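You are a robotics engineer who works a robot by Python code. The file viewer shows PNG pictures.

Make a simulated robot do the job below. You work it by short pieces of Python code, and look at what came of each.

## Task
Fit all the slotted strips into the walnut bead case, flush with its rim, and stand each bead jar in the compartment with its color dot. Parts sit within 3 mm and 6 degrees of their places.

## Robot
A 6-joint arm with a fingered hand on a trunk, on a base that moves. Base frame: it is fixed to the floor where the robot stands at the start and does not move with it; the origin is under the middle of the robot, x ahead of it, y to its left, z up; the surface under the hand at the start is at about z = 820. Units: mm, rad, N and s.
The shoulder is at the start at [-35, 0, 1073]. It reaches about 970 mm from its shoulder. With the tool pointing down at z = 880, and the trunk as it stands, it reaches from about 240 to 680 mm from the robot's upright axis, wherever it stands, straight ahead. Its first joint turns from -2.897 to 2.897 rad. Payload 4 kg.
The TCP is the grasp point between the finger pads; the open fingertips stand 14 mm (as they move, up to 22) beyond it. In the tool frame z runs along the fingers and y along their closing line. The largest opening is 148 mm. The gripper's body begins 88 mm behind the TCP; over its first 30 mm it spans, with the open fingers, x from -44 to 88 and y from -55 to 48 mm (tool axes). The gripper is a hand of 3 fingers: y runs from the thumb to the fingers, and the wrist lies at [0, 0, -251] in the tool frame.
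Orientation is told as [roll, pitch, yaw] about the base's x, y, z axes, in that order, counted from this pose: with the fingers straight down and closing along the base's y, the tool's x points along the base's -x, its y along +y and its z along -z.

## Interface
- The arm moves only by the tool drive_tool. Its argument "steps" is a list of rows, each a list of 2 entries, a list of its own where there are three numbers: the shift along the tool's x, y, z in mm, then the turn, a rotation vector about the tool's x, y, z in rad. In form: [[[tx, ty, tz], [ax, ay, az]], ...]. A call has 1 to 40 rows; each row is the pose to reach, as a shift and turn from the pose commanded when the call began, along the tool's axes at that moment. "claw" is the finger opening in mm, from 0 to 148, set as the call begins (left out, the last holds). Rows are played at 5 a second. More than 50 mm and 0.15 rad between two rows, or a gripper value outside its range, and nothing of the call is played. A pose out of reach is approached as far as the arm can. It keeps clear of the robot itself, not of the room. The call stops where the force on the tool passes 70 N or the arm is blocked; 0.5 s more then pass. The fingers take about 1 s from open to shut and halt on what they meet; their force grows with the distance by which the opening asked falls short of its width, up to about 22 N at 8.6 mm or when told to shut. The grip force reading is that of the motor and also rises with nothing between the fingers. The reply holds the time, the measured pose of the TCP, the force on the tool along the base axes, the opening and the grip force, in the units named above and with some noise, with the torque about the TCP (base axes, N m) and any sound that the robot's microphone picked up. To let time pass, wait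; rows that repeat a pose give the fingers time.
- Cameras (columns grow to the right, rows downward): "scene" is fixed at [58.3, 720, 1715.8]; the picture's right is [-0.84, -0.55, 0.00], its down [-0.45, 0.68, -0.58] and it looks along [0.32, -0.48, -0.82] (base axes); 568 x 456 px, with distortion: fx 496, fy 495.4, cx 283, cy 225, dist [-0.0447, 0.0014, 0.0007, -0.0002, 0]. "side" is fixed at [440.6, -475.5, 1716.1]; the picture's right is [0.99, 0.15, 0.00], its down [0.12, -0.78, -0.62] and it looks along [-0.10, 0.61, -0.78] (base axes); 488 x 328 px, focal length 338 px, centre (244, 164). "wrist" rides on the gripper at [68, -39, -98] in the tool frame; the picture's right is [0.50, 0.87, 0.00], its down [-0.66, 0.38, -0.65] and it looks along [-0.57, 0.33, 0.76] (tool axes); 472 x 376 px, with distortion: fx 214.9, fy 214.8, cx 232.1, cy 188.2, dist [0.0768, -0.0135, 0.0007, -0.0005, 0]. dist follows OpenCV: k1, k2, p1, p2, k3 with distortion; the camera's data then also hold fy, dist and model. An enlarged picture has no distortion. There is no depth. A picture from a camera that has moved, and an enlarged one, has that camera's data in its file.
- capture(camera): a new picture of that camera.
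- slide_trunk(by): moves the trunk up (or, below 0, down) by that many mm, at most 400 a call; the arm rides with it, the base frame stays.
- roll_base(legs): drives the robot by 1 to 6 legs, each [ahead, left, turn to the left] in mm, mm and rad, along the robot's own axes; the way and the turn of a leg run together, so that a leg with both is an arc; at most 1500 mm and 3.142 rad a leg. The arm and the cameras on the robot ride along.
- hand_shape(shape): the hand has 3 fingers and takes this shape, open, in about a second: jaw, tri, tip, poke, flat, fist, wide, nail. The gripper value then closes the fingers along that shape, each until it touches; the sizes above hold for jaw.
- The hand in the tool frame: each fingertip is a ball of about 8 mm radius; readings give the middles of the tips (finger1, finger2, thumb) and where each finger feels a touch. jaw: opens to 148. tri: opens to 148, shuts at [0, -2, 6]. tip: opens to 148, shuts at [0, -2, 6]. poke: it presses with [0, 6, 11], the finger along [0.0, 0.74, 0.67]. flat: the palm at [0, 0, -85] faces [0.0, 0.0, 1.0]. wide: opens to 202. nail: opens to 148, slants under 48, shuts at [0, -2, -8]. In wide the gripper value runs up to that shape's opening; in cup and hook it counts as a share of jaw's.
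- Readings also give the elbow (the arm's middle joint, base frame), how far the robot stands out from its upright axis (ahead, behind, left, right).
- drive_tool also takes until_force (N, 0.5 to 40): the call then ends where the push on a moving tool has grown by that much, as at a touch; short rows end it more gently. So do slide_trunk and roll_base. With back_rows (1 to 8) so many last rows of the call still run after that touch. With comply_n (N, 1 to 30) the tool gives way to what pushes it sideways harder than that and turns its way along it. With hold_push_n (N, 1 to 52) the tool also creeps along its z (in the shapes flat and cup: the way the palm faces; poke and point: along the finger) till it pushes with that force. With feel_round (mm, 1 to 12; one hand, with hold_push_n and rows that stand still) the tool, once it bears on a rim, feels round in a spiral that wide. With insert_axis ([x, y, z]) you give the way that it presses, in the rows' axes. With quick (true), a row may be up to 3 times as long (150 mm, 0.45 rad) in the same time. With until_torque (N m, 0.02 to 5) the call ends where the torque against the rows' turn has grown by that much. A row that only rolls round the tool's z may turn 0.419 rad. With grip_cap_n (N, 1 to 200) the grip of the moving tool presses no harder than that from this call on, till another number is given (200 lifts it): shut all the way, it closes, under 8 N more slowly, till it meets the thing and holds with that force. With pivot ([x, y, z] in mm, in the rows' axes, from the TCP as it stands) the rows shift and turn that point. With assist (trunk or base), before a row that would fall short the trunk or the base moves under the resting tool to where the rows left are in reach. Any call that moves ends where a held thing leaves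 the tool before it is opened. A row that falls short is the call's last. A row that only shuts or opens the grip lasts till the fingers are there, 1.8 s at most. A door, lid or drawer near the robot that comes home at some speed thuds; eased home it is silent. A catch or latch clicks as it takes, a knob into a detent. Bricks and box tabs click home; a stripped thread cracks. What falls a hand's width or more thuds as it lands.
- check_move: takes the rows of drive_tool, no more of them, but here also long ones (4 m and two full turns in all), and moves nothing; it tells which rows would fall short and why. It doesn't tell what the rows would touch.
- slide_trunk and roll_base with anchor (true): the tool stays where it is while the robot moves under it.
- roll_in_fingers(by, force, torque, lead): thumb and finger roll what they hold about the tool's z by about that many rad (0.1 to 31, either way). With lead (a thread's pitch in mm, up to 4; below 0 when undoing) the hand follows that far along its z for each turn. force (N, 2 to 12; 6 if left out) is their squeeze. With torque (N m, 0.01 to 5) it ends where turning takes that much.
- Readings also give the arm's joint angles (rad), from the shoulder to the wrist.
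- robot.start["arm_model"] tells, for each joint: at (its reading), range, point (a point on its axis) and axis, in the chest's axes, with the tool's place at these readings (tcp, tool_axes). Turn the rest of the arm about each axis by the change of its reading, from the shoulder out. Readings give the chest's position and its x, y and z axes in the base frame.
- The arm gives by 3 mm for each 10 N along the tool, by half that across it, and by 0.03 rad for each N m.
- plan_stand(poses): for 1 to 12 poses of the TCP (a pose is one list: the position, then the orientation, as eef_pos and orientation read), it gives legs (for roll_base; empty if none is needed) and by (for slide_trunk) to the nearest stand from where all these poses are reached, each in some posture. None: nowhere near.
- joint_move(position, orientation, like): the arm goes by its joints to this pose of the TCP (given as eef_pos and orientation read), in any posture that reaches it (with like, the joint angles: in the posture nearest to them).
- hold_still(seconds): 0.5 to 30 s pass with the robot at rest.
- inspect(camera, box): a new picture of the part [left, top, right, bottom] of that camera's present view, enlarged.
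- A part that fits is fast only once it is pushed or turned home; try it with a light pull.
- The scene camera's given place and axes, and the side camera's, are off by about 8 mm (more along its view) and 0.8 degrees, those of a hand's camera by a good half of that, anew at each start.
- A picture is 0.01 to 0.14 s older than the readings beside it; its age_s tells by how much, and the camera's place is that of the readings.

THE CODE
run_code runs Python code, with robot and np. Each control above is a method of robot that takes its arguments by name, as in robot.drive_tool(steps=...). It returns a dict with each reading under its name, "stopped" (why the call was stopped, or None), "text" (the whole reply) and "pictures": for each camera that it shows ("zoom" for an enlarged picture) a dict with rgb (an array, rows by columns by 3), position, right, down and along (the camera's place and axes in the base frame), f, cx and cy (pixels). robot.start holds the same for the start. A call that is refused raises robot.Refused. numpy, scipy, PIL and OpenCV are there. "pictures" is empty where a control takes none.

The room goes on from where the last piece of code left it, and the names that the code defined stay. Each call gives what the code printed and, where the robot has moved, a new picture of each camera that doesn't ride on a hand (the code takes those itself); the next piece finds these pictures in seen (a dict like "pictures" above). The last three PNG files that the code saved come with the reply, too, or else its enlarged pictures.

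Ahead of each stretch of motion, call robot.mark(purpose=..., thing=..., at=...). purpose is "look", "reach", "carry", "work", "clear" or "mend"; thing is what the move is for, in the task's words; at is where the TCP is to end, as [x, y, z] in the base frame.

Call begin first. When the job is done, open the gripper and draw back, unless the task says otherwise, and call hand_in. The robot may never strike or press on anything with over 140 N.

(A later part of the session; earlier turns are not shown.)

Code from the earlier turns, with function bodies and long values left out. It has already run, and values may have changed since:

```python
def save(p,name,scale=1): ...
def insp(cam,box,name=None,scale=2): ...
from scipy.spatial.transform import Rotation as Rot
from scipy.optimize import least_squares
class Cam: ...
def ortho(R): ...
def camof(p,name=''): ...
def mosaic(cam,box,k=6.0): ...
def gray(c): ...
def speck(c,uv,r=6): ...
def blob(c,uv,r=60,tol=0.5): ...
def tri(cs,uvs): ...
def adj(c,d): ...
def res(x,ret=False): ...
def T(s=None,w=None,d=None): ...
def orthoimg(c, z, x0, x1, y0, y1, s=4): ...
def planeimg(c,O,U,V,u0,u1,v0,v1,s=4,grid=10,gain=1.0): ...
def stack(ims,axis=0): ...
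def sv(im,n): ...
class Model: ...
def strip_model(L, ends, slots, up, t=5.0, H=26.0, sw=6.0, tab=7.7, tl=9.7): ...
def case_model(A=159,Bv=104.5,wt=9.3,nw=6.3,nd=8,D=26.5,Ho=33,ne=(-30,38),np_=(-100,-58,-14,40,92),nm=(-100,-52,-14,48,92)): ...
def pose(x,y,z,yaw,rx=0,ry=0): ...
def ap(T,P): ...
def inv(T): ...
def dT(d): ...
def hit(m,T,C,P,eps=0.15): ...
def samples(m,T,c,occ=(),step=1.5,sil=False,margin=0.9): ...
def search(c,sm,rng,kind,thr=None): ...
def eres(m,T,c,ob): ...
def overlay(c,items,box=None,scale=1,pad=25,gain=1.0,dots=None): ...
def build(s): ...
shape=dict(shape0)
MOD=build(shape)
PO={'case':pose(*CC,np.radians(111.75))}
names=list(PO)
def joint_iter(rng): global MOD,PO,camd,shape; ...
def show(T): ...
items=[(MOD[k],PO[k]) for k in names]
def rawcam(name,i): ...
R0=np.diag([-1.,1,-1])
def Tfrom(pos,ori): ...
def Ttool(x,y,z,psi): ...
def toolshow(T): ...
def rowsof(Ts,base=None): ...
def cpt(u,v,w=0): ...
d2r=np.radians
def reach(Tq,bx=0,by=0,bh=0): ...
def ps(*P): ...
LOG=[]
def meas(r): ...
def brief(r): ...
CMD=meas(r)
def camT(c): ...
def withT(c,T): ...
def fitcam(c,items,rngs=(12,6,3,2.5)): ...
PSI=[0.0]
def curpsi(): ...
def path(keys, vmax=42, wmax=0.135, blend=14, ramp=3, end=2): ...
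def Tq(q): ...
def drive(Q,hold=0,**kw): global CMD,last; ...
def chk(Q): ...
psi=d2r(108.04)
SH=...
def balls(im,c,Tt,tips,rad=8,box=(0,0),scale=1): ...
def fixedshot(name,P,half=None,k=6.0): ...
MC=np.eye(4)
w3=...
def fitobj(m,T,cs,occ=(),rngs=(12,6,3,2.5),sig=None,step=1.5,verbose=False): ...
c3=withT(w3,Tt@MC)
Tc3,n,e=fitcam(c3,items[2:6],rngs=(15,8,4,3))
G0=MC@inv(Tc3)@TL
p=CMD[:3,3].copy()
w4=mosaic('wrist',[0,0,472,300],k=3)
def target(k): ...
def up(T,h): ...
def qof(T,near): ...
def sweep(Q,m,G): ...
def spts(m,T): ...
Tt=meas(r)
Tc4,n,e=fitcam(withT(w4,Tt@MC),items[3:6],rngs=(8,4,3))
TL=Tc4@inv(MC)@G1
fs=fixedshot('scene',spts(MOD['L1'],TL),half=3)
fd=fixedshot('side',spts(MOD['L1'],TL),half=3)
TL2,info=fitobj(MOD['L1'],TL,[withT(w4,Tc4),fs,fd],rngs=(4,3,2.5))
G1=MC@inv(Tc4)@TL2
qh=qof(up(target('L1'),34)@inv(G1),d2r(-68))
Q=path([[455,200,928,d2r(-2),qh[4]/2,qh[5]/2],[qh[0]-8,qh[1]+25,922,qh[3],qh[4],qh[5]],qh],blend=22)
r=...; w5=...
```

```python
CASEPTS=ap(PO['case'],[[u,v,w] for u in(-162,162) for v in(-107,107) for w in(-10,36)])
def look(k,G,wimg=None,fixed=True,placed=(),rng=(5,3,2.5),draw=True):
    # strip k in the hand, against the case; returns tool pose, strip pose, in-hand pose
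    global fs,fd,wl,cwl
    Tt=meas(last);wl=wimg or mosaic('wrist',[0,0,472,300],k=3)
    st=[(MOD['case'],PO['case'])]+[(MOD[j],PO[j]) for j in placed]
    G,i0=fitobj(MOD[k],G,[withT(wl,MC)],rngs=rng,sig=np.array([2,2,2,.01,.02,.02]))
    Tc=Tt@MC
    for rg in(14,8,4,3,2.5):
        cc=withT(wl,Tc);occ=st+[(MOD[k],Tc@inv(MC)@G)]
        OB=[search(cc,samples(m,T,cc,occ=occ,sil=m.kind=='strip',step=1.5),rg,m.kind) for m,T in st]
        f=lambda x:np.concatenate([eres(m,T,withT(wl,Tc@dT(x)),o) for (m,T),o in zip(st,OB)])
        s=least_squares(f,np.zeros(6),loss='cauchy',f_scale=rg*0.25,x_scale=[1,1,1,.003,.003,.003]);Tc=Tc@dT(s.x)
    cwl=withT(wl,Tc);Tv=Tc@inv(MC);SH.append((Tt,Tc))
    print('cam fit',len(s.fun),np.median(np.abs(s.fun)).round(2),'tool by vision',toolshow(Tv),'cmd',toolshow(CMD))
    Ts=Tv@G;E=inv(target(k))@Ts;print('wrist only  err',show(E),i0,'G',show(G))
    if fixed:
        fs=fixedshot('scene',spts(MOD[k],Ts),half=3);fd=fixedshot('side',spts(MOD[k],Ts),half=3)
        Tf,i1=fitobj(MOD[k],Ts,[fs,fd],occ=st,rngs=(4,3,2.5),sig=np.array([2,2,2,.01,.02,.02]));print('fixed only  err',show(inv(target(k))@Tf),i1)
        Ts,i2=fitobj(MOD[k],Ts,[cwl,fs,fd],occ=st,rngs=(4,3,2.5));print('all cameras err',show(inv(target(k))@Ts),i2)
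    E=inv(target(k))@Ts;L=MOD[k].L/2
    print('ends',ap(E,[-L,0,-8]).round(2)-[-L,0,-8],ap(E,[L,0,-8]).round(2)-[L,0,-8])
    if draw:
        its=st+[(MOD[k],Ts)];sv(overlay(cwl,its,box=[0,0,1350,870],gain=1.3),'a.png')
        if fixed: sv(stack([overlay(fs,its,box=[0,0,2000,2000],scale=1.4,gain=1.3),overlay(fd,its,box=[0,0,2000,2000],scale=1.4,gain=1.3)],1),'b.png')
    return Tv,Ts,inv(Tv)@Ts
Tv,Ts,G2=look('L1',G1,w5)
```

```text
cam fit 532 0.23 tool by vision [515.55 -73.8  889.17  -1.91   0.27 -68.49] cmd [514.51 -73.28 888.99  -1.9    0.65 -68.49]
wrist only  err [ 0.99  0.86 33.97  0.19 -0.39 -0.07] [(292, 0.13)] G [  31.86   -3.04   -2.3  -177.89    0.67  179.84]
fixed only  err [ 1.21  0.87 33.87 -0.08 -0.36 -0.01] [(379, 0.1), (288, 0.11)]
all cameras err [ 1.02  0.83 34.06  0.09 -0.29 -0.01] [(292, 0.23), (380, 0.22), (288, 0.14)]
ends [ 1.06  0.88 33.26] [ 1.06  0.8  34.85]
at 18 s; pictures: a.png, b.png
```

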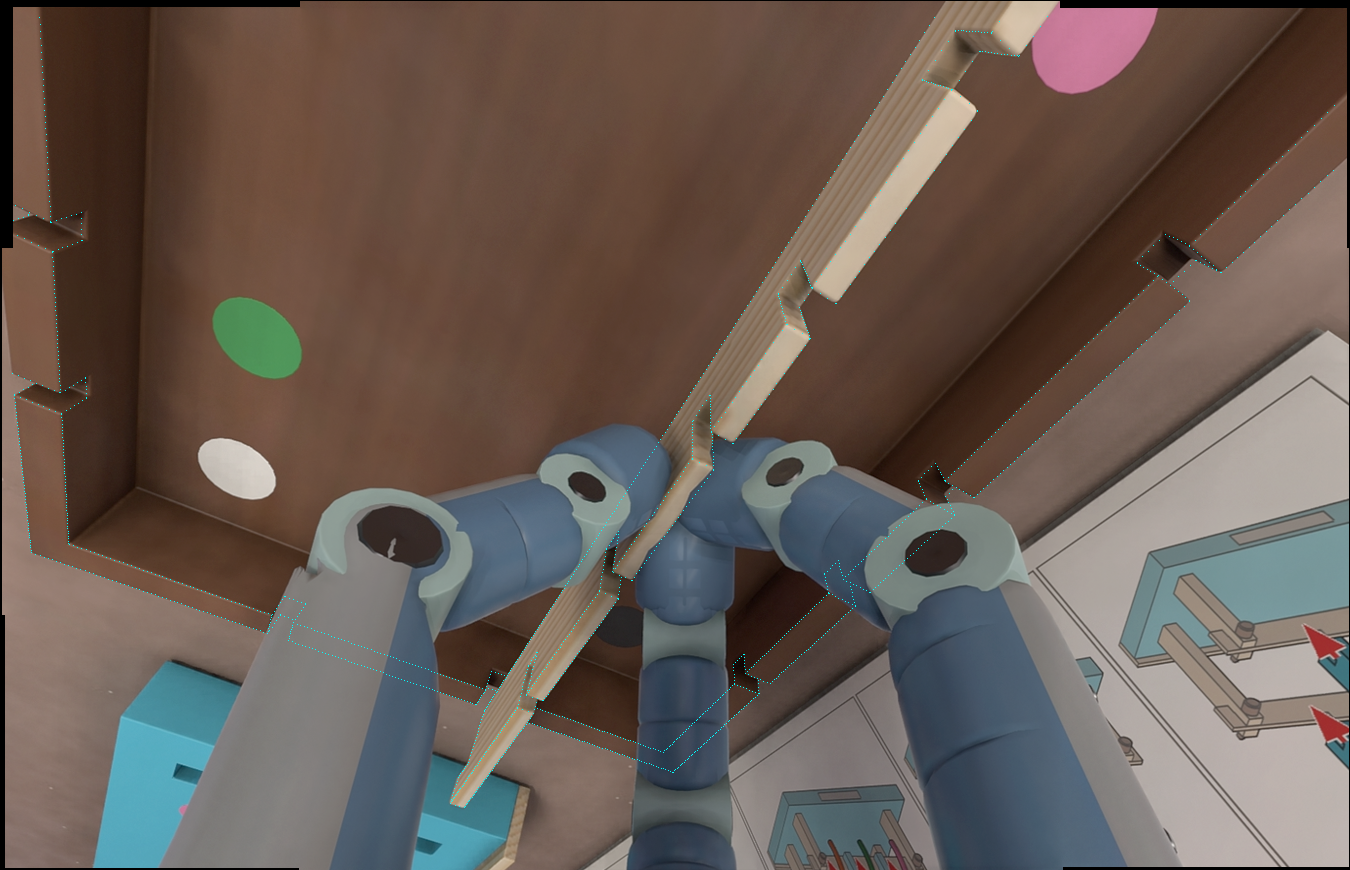

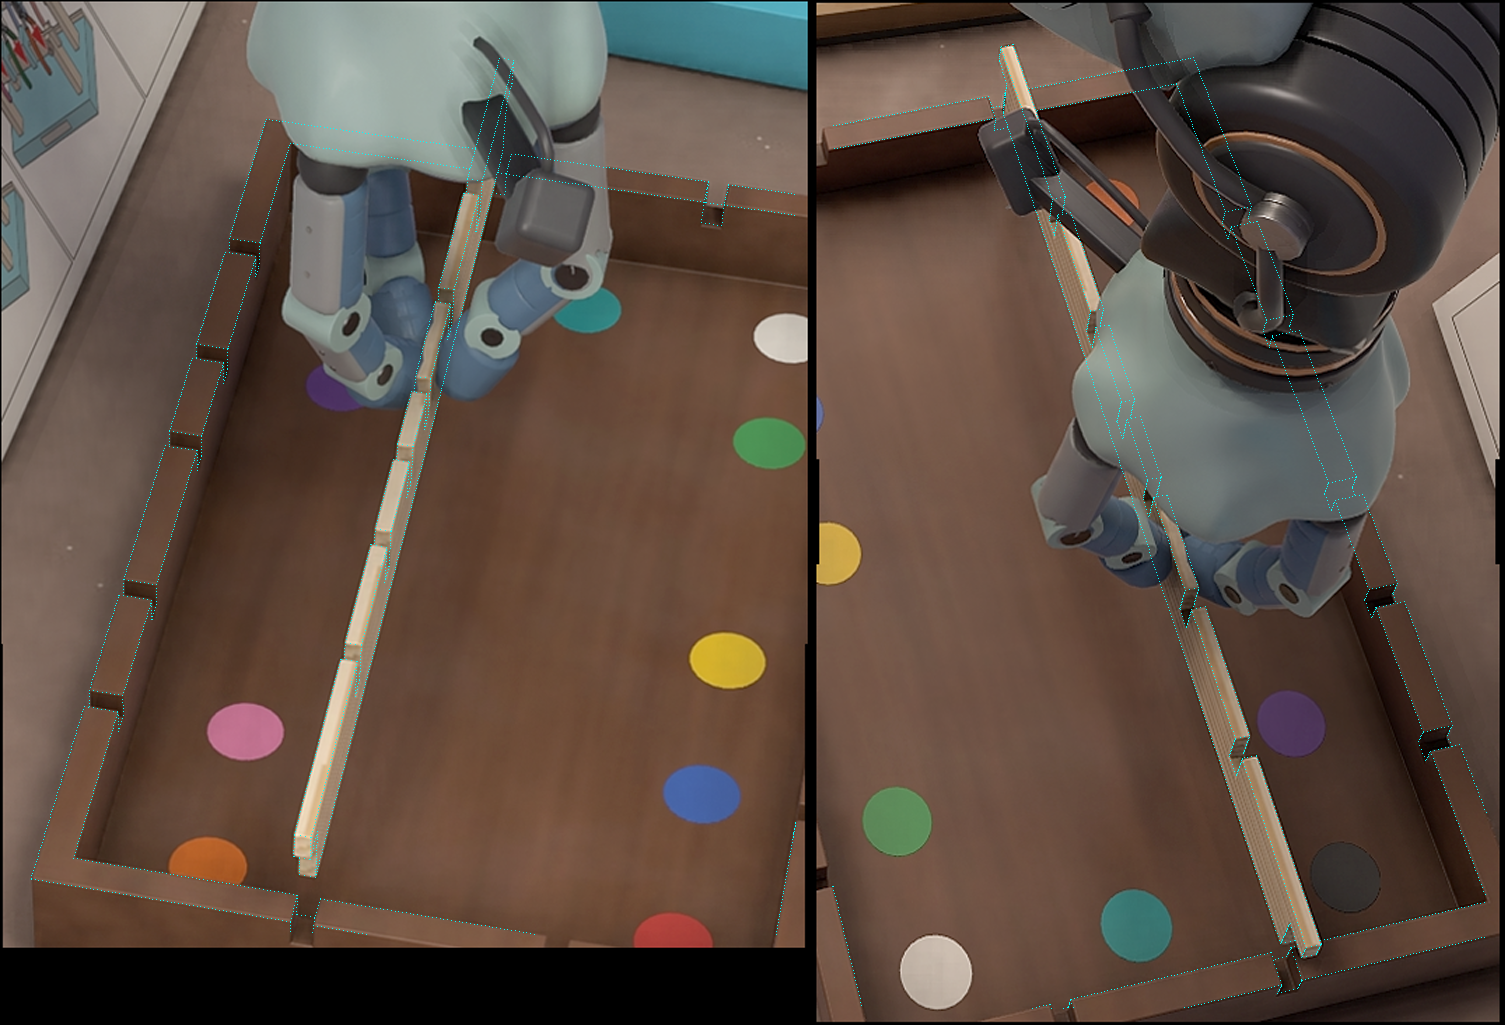

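```python
def lower(k,Ts,hs,**kw):
    q=[qof(up(target(k),h)@inv(Ts)@CMD,PSI[0]) for h in hs]
    return drive(np.array(q),**kw)
r=lower('L1',Ts,[32,30,28,25,21,17,14,12],until_force=5)
Tv,Ts,G2=look('L1',G2)
```

```text
t=19.4 pose=[513.7  -73.6  866.6   -2.12   0.86 -68.35] F=[0.3, -1.3, 0.3] M=[0.02, 0.0, 0.0] w=3.3 gf=21.8 stop=None
cam fit 377 0.29 tool by vision [513.51 -73.04 867.84  -2.01   0.85 -68.33] cmd [513.36 -72.62 866.78  -1.99   0.93 -68.48]
wrist only  err [-0.3  -0.83 13.21  0.08  0.52  0.06] [(282, 0.11)] G [  31.72   -3.04   -2.54 -177.91    0.34  179.86]
fixed only  err [-0.19 -0.59 12.83 -0.18  0.46  0.01] [(368, 0.07), (283, 0.12)]
all cameras err [-0.27 -0.66 12.82 -0.06  0.37  0.  ] [(283, 0.16), (368, 0.15), (285, 0.17)]
ends [-0.32 -0.67 13.84] [-0.32 -0.66 11.8 ]
at 19 s; pictures: scene, side, a.png, b.png
```

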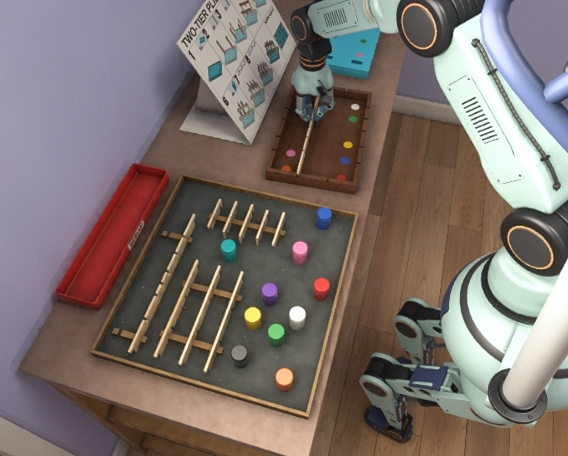

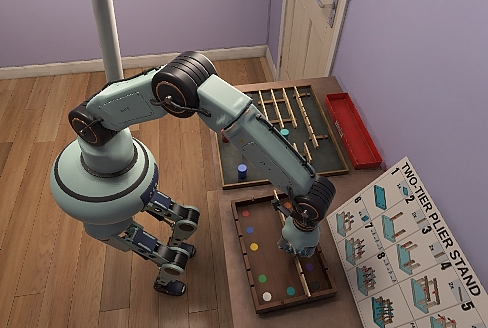

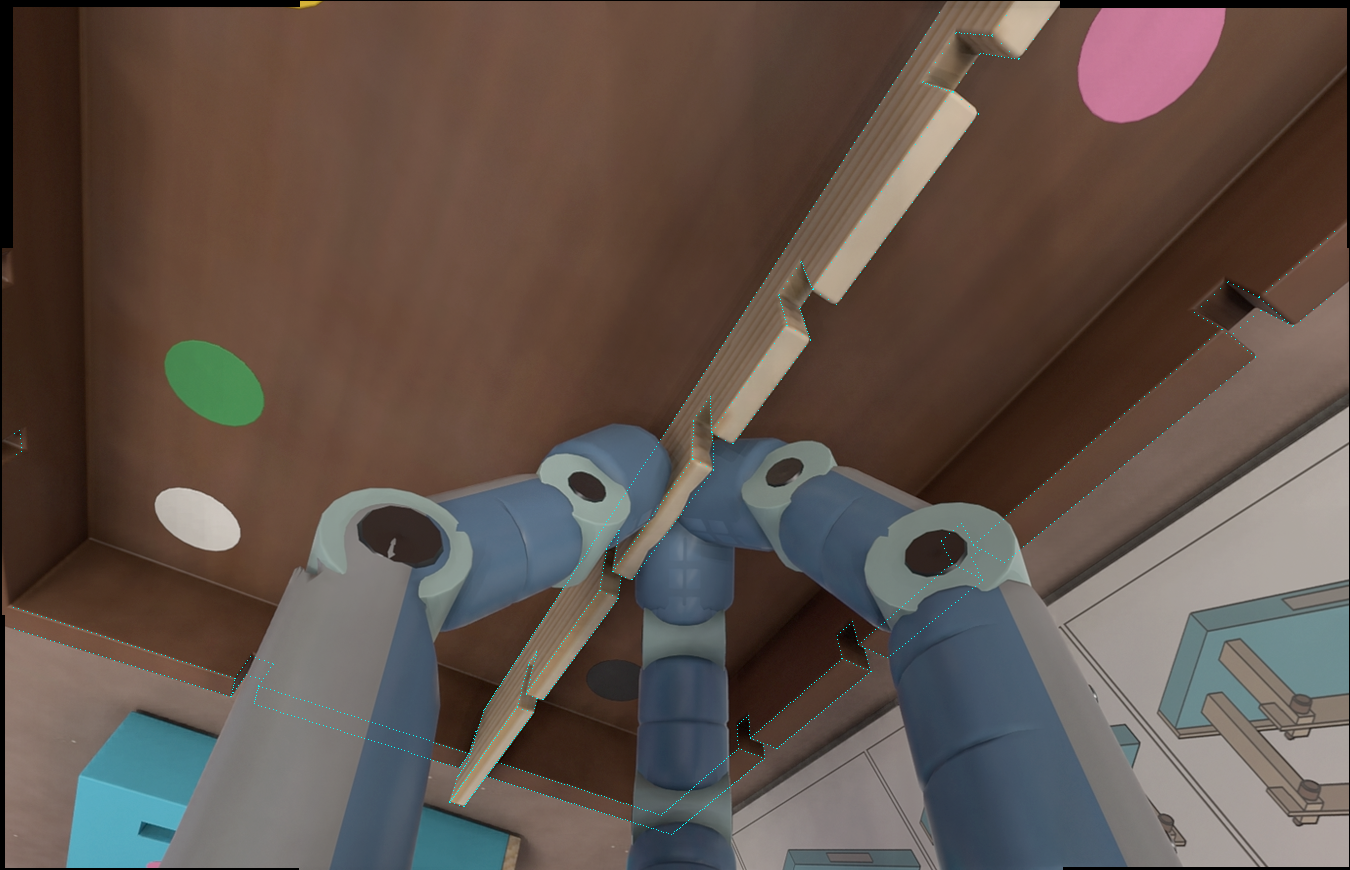

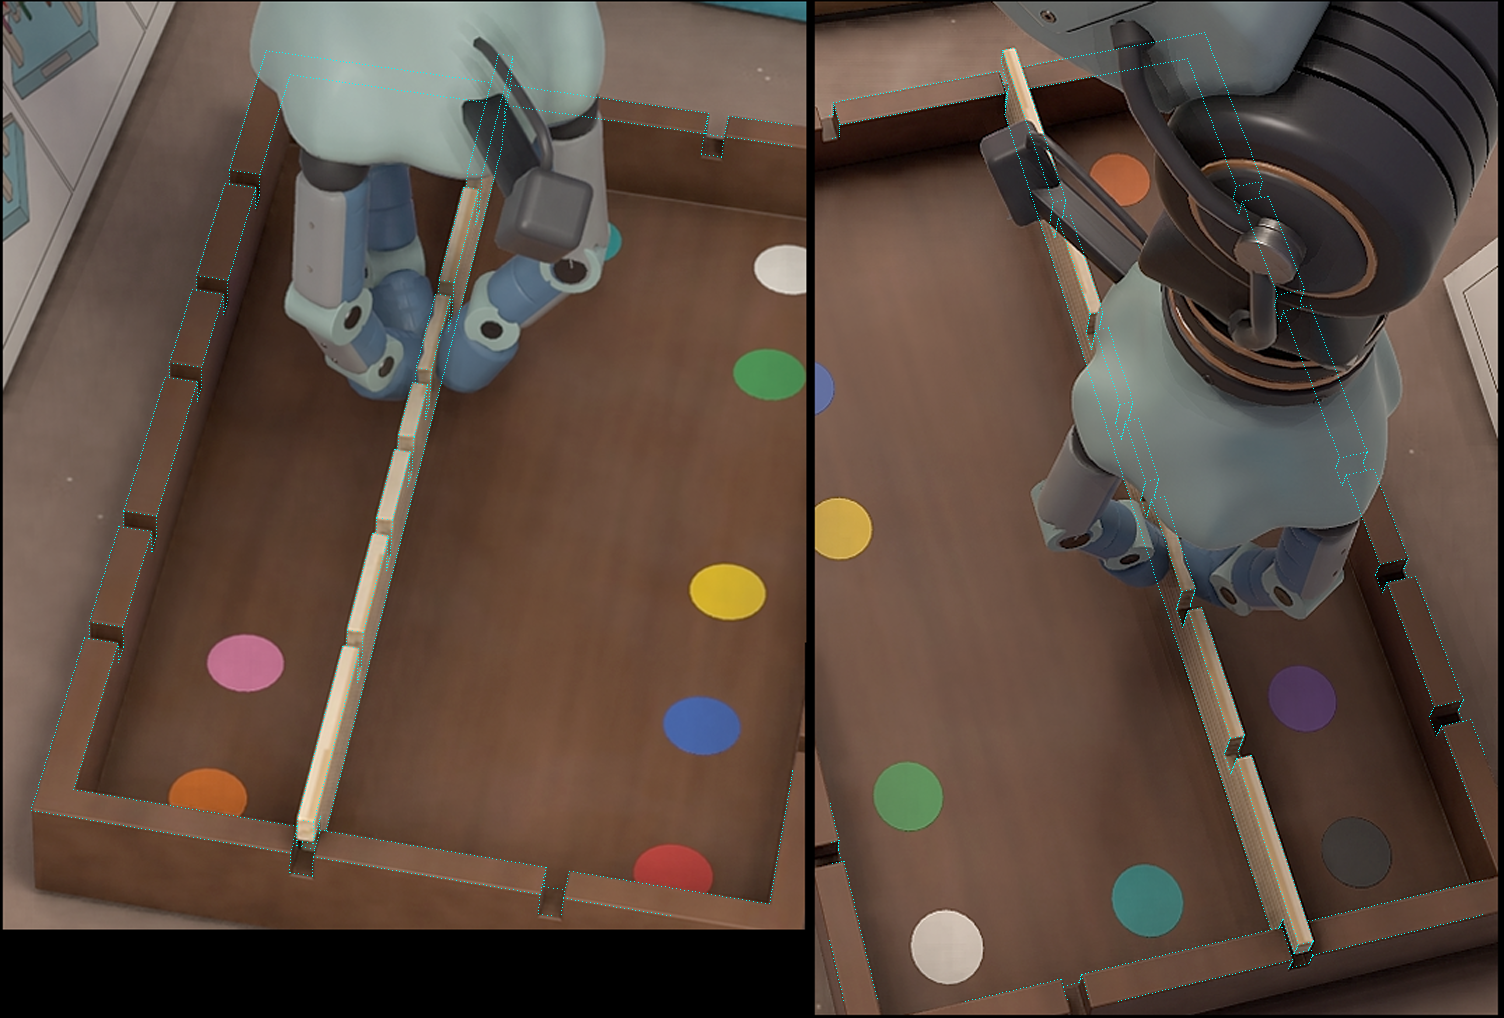

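```python
last=robot.hold_still(seconds=0.6);print(brief(last))
Tv,Ts,G2=look('L1',G2,draw=False)
```

```text
t=20.0 pose=[513.7  -73.5  866.8   -2.12   0.86 -68.35] F=[-0.5, -0.6, -0.4] M=[0.01, -0.03, 0.01] w=3.3 gf=21.9 stop=None
cam fit 377 0.27 tool by vision [513.58 -73.04 868.    -2.01   0.87 -68.3 ] cmd [513.36 -72.62 866.78  -1.99   0.93 -68.48]
wrist only  err [-0.28 -0.78 13.36  0.08  0.47  0.09] [(285, 0.12)] G [  31.73   -3.04   -2.51 -177.91    0.41  179.86]
fixed only  err [-0.2  -0.55 13.01 -0.18  0.37  0.02] [(370, 0.07), (286, 0.13)]
all cameras err [-0.26 -0.6  12.96 -0.06  0.3   0.02] [(283, 0.18), (367, 0.15), (288, 0.18)]
ends [-0.3  -0.67 13.8 ] [-0.3  -0.56 12.12]
at 20 s; pictures: scene, side, 275_zoom.png, 276_zoom.png, 277_zoom.png
```

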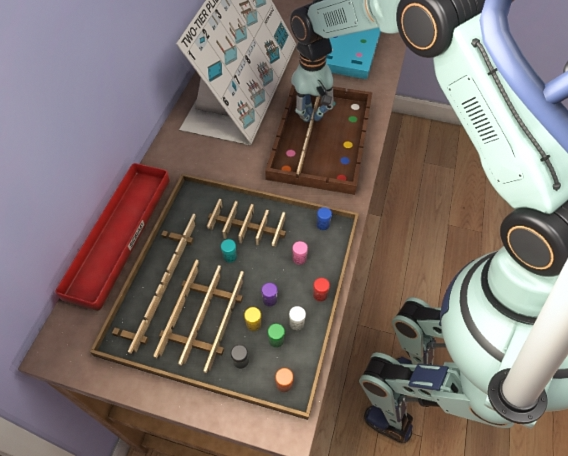

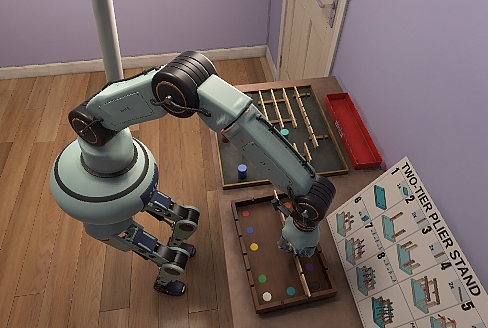

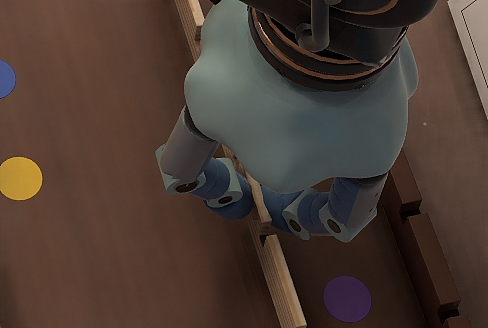

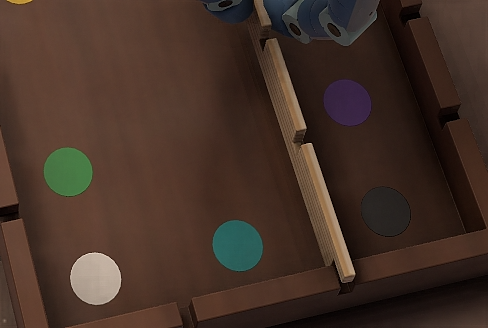

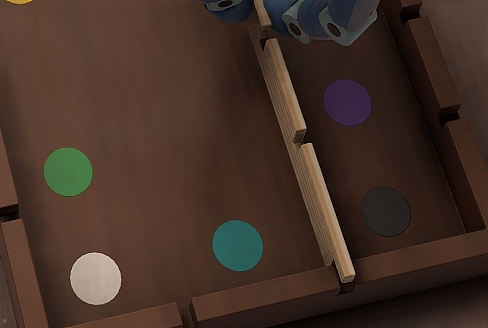

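```python
def lower(k,Ts,hs,tilt=0.0,yaw=1.0,wref=-8,hold=0,**kw):
    Tg=target(k);E=inv(Tg)@Ts;rv=Rot.from_matrix(E[:3,:3]).as_rotvec()
    keep=rv*[1-tilt,1-tilt,1-yaw];Rk=Rot.from_rotvec(keep).as_matrix();q=[]
    for h in hs:
        D=np.eye(4);D[:3,:3]=Rk;D[:3,3]=np.array([0,0,h+wref])-Rk@[0,0,wref]
        q.append(qof(Tg@D@inv(Ts)@CMD,PSI[0]))
    return drive(np.array(q),hold=hold,**kw)
r=lower('L1',Ts,[12,10.5,9,7,5,3,1.5,0,-1],yaw=0,until_force=4)
Tv,Ts,G2=look('L1',G2)
```

```text
STOPPED t: 22.2
eef_pos: [514.5, -74.5, 857.0]
orientation: [-0.037, 0.015, -1.193]
force: [-0.8, 0.1, -0.1]
wrist_torque: [-0.01, 0.0, 0.0]
grip_width: 3.5
gripper_force: 21.7
shape: jaw
fingertips: [[5.0, 4.0, 3.5], [-4.3, 4.2, 4.2], [0.5, -10.4, 6.0]]
touch: [-, -, [0.0, -5.5, 6.1]]
joint angles: [0.337, 0.702, 0.0, 1.363, 0.054, 0.956, -0.744]
elbow: [248.2, 33.0, 1284.9]
joints allow a turn about the tool's z of: [3.665, -2.269]
trunk travel left (down, up): [-225.0, 92.0]
robot x, y, heading: [-9.8, 124.3, 0.001]
stands out: [595.0, 302.0, 340.0, 260.0]
chest position: [-77.2, 121.0, 1076.9]
chest axes: [[0.9857, 0.0, -0.1686], [0.0, 1.0, 0.0], [0.1686, 0.0, 0.9857]]
stopped in row 9: the force on the tool changed by as much as was asked; the commanded pose now lies on the row's line, as far along as the tool got
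t=22.2 pose=[514.5  -74.5  857.    -2.12   0.86 -68.35] F=[-0.8, 0.1, -0.1] M=[-0.01, 0.0, 0.0] w=3.5 gf=21.7 stop=stopped in row 9: the force on the tool changed by as much as was asked; the commanded pose now lies on the row's line, as far along as the tool got
cam fit 349 0.32 tool by vision [514.55 -72.84 857.83  -2.03   0.9  -68.29] cmd [514.5  -74.5  857.    -2.12   0.86 -68.35]
wrist only  err [-0.22  0.08  3.4  -0.02  0.61  0.12] [(277, 0.1)] G [  31.84   -3.16   -2.71 -177.99    0.3   179.83]
fixed only  err [-0.2   0.36  3.02 -0.23  0.42  0.  ] [(359, 0.07), (261, 0.13)]
all cameras err [-0.08  0.35  2.72 -0.18  0.28 -0.01] [(276, 0.19), (358, 0.14), (257, 0.21)]
ends [-0.12  0.35  3.5 ] [-0.12  0.31  1.93]
at 22 s; pictures: scene, side, a.png, b.png
```

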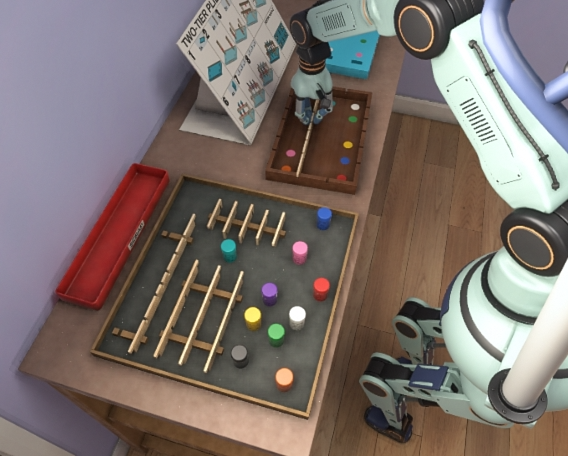

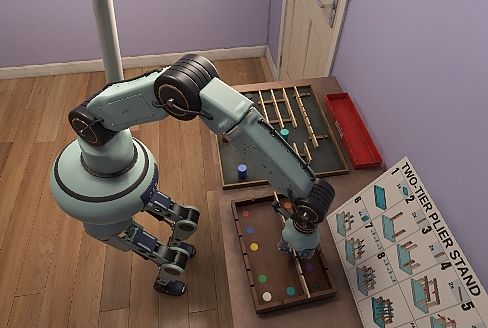

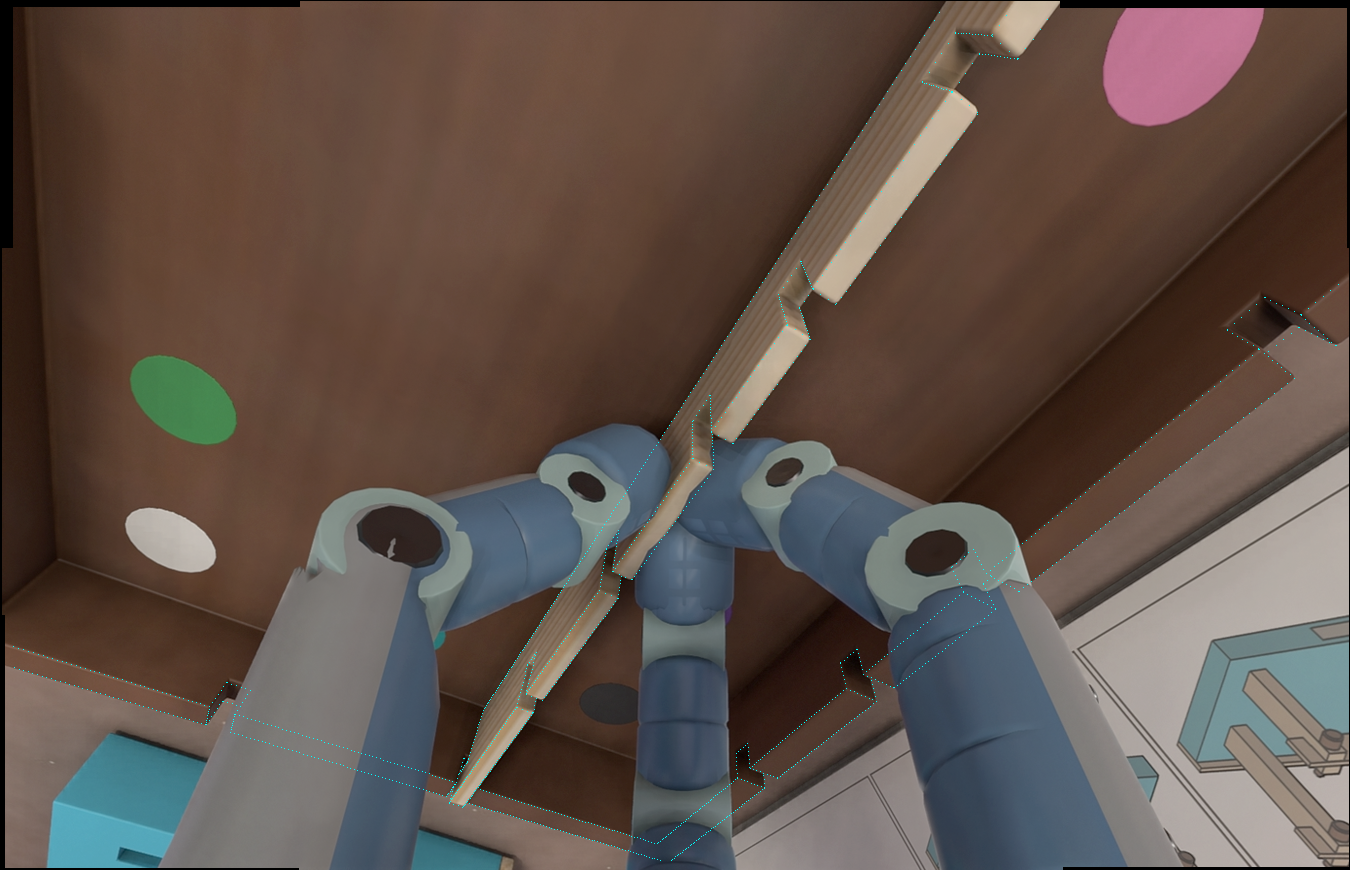

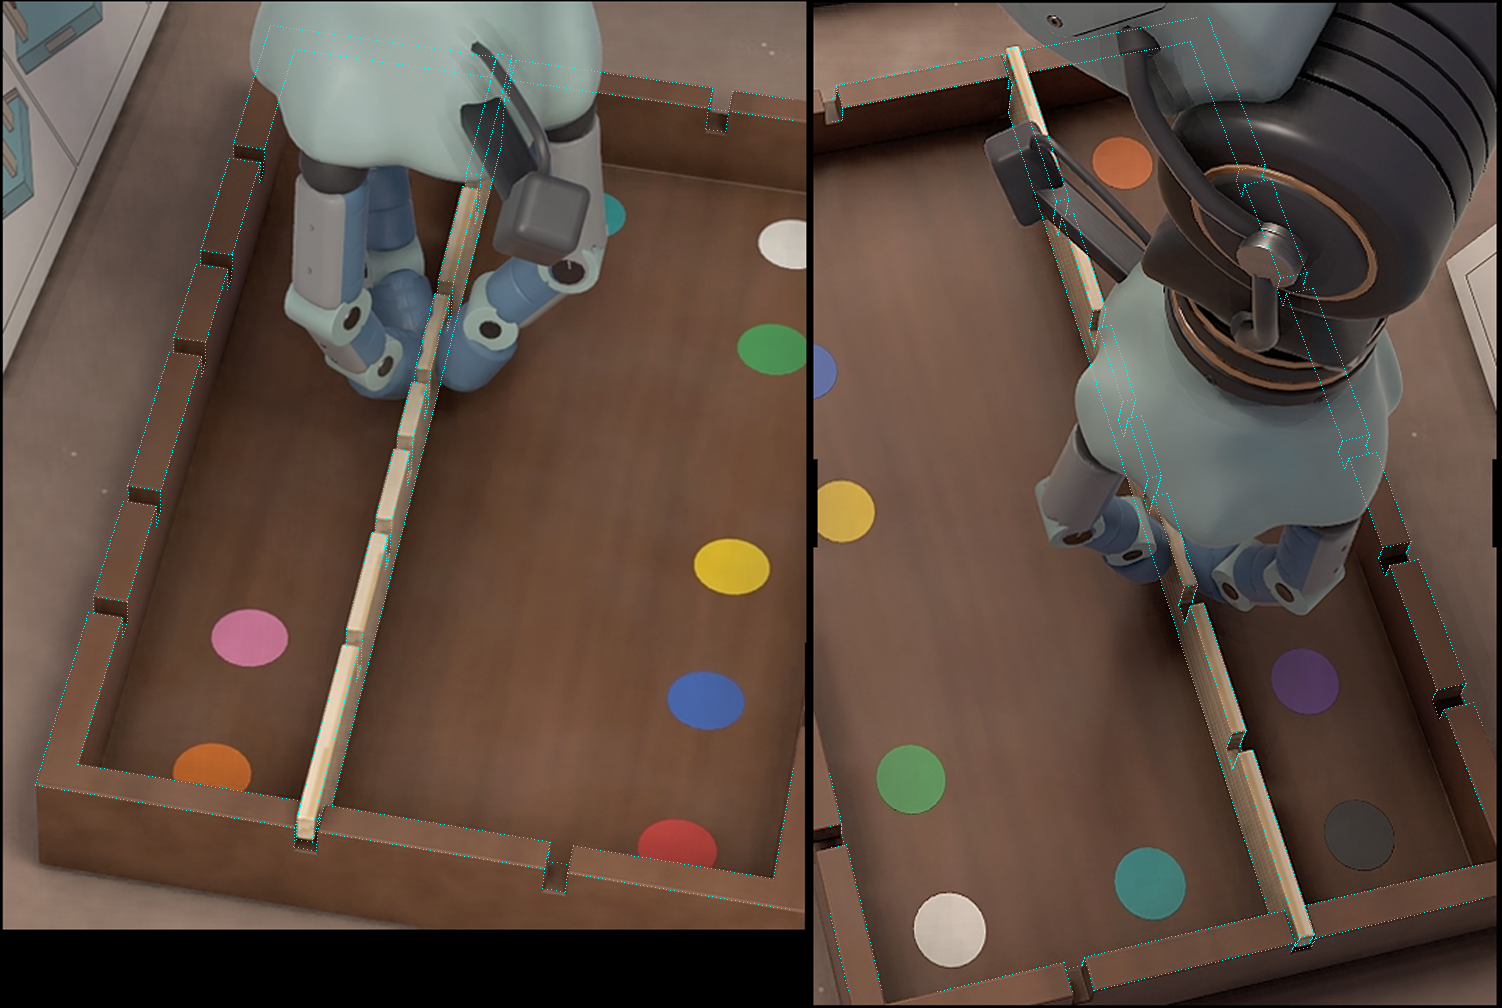

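```python
def dz(ds,**kw):
    q0=qof(CMD,PSI[0]);return drive(np.array([q0+[0,0,d,0,0,0] for d in ds]),**kw)
robot.mark(purpose='work',thing='far long slotted strip',at=[514.5,-73.5,853.])
r=dz([-1.5,-3,-4,-4.5],hold=2);print(r['text'])
Tv,Ts,G2=look('L1',G2)
```

```text
t=23.5 pose=[515.2  -73.7  854.4   -2.12   0.8  -68.35] F=[-1.2, -1.3, 5.4] M=[-0.06, 0.01, 0.02] w=3.8 gf=21.6 stop=None
t: 23.5
eef_pos: [515.2, -73.7, 854.4]
orientation: [-0.037, 0.014, -1.193]
force: [-1.2, -1.3, 5.4]
mean force: [-1.79, -1.21, 4.56]
wrist_torque: [-0.06, 0.01, 0.02]
grip_width: 3.8
gripper_force: 21.6
shape: jaw
fingertips: [[5.0, 4.0, 3.5], [-4.3, 4.2, 4.2], [0.5, -10.4, 6.0]]
touch: [-, -, [-0.1, -6.7, 5.2]]
joint angles: [0.335, 0.707, 0.0, 1.361, 0.052, 0.951, -0.742]
elbow: [249.3, 31.6, 1287.0]
joints allow a turn about the tool's z of: [3.665, -2.269]
trunk travel left (down, up): [-225.0, 92.0]
robot x, y, heading: [-9.8, 124.3, 0.001]
stands out: [595.0, 303.0, 340.0, 260.0]
chest position: [-77.7, 121.0, 1076.9]
chest axes: [[0.9858, -0.0001, -0.1682], [0.0001, 1.0, 0.0], [0.1682, 0.0, 0.9858]]
cam fit 350 0.33 tool by vision [515.03 -72.74 854.78  -2.07   0.74 -68.4 ] cmd [514.5  -74.5  852.5   -2.12   0.86 -68.35]
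wrist only  err [-0.22  0.49  0.16 -0.22 -0.02  0.01] [(276, 0.1)] G [  31.92   -3.29   -2.6  -178.15    0.77  179.85]
fixed only  err [-0.31  0.41  0.1  -0.39 -0.1   0.01] [(347, 0.08), (247, 0.13)]
all cameras err [-0.26  0.41  0.32 -0.27  0.    0.03] [(273, 0.22), (347, 0.22), (251, 0.1)]
ends [-0.27  0.29  0.33] [-0.26  0.45  0.32]
at 24 s; pictures: scene, side, a.png, b.png
```

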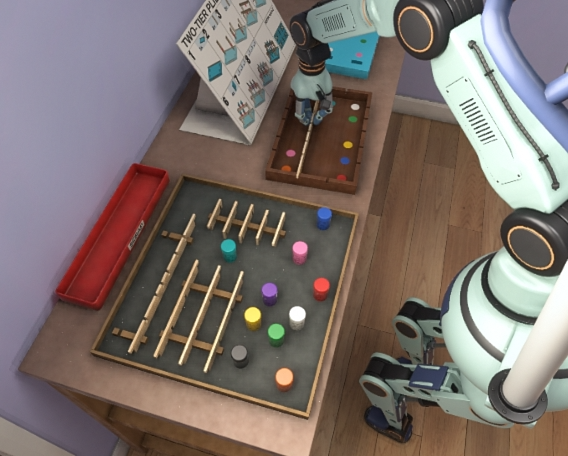

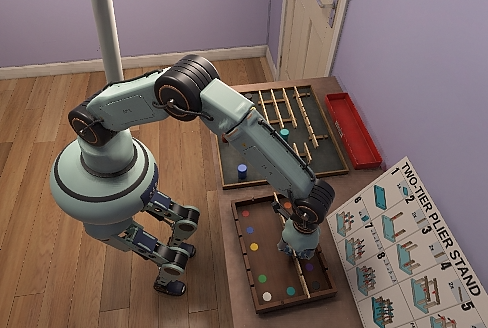

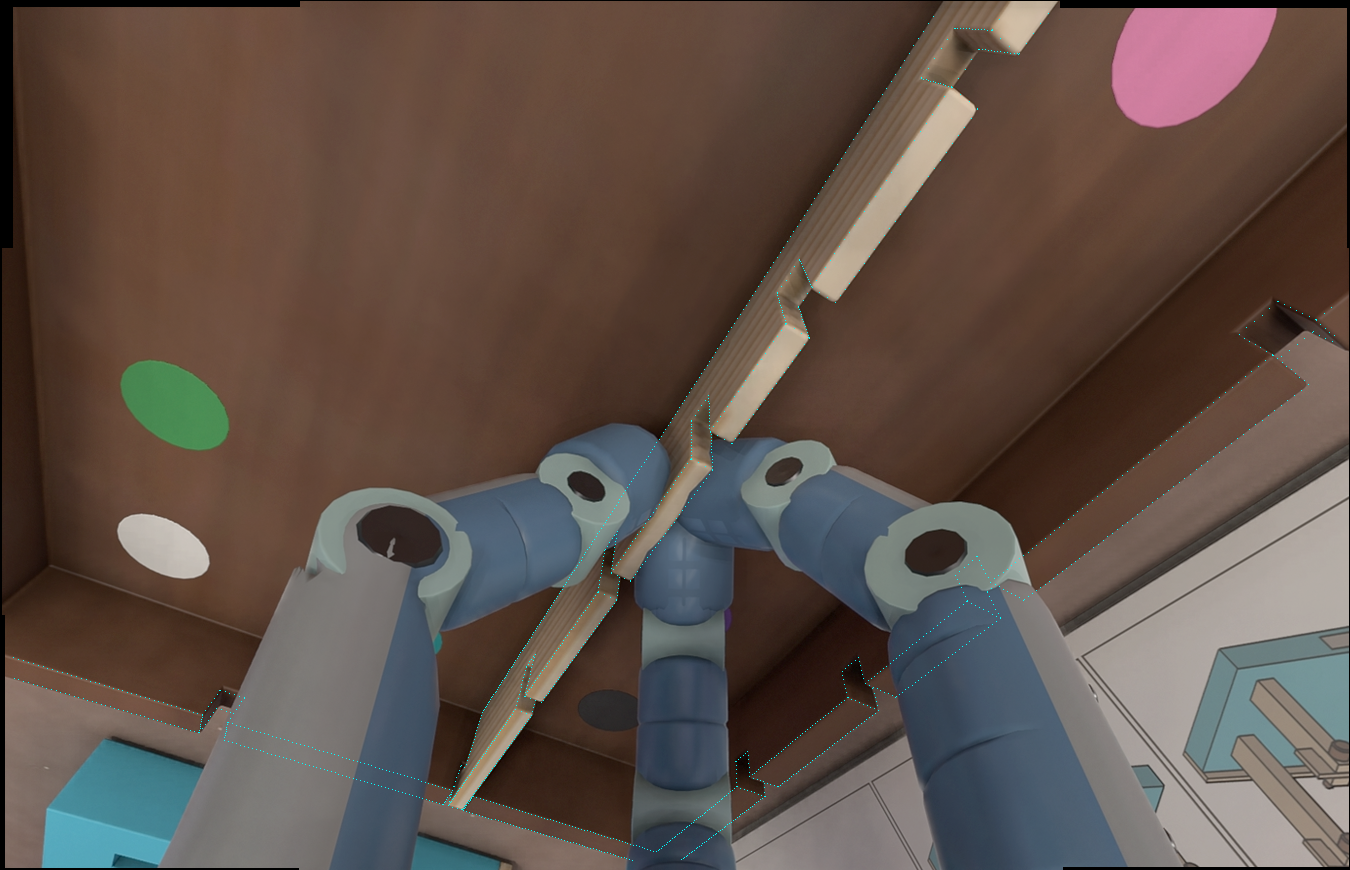

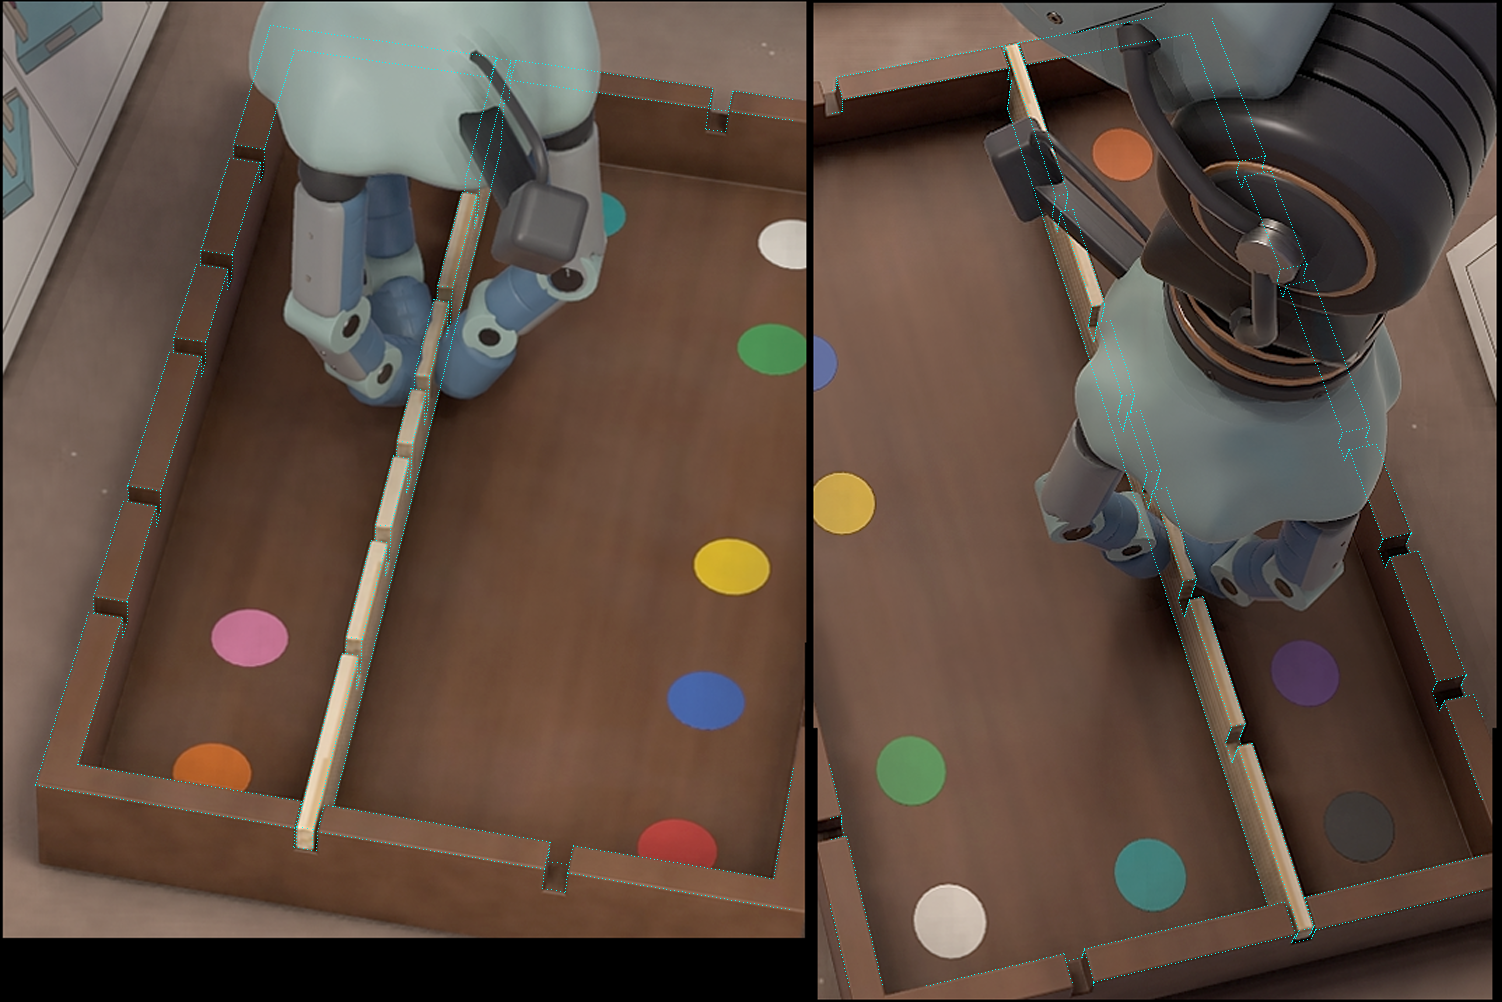

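```python
PO['L1']=Ts.copy();placed=['L1']
CMD=Tfrom([514.0,-72.65,852.5],d2r([-1.99,0.93,-68.48]))
def drive(Q,hold=0,**kw):
    global CMD,last
    Ts_=[Tq(q) for q in Q];Ts_+=[Ts_[-1]]*hold;C0=CMD.copy()
    r=robot.drive_tool(steps=rowsof(Ts_),**kw);last=r
    if r['stopped']:
        m=meas(r);best=None
        for A,B in zip([C0]+Ts_[:-1],Ts_):
            d=B[:3,3]-A[:3,3];t=np.clip((m[:3,3]-A[:3,3])@d/max(d@d,1e-9),0,1);p=A[:3,3]+t*d;e=np.linalg.norm(p-m[:3,3])
            if best is None or e<best[0]: best=(e,p,A if t<.5 else B)
        CMD=best[2].copy();CMD[:3,3]=best[1];print('STOPPED',r['text'])
        PSI[0]=Q[int(np.argmin([np.linalg.norm(q[:3]-best[1]) for q in Q]))][3]
    else: CMD=Ts_[-1];PSI[0]=Q[-1][3]
    LOG.append((CMD.copy(),{k:v for k,v in r.items() if k!='pictures'}))
    print(brief(r))
    if 'sound' in r['text'] or 'thud' in r['text']: print(r['text'])
    return r
def gpose(k,u,psi_deg,depth=8.3,yoff=3.1):
    g=ap(PO[k],[u,0,0]);a=d2r(psi_deg);g=g+yoff*np.array([-np.sin(a),np.cos(a),0]);g[2]+=6-depth-0.5
    return np.r_[g,a]
def mark(p,t,at): robot.mark(purpose=p,thing=t,at=[float(round(a,1)) for a in at[:3]])
def release(name,claw,rise=30):
    q0=qof(CMD,PSI[0]);mark('clear',name,q0[:3]+[0,0,rise])
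    return drive(np.array([q0+[0,0,d,0,0,0] for d in (0.8,1.5,5,15,rise)]),claw=claw)
r=release('far long slotted strip',30,rise=32);print(r['fingertips'])
qg=gpose('L2',-36,-71.97);mark('reach','near long slotted strip',qg)
q0=qof(CMD,PSI[0])
Q=path([[q0[0],q0[1]+25,915,q0[3]],[qg[0],qg[1]-10,915,qg[3]],qg+[0,0,30,0],qg+[0,0,14,0]],blend=12,ramp=2)
Q=np.r_[Q,[np.r_[qg+[0,0,d,0],0,0] for d in(7,2,0)]];print(len(Q),chk(Q));print(Q[-9:])
r=drive(Q,claw=32)
w=mosaic('wrist',[0,0,472,300],k=3);Tt=meas(r)
Tc,n,e=fitcam(withT(w,Tt@MC),[(MOD[k],PO[k]) for k in ('L2','S1','S2','S3','S4','S5','M1')],rngs=(14,8,4,3));SH.append((Tt,Tc))
G0=MC@inv(Tc)@PO['L2'];print(n,e,toolshow(Tc@inv(MC)),toolshow(CMD),show(G0))
sv(overlay(withT(w,Tc),[(MOD[k],PO[k]) for k in names],box=[0,0,1350,870]),'a.png')
```

```text
t=26.0 pose=[516.1  -74.1  883.8   -2.12   0.86 -68.35] F=[0.0, 0.1, 0.3] M=[-0.01, -0.01, -0.01] w=30.7 gf=0.2 stop=None
[[18.5, 10.9, 6.1], [-19.9, 11.3, 6.0], [-0.1, -23.0, 6.5]]
18 every row is in reach
[[527.46 300.25 915.    -1.24   0.     0.  ]
 [529.04 341.02 915.    -1.25   0.     0.  ]
 [530.62 381.79 915.    -1.25   0.     0.  ]
 [532.   419.03 910.19  -1.26   0.     0.  ]
 [532.18 430.59 883.17  -1.26   0.     0.  ]
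 [532.18 432.08 867.09  -1.26   0.     0.  ]
 [532.18 432.08 860.09  -1.26   0.     0.  ]
 [532.18 432.08 855.09  -1.26   0.     0.  ]
 [532.18 432.08 853.09  -1.26   0.     0.  ]]
t=29.9 pose=[532.1  431.1  852.3    0.06   0.17 -71.56] F=[-0.5, 0.2, 0.2] M=[0.02, -0.03, 0.03] w=32.8 gf=0.0 stop=None
303 0.10916144891075825 [531.22 431.1  852.57  -0.06  -0.07 -71.71] [532.18 432.08 853.09   0.     0.   -71.97] [  36.63   -1.73   -3.37 -179.73    0.08    0.25]
at 30 s; pictures: scene, side, a.png
```

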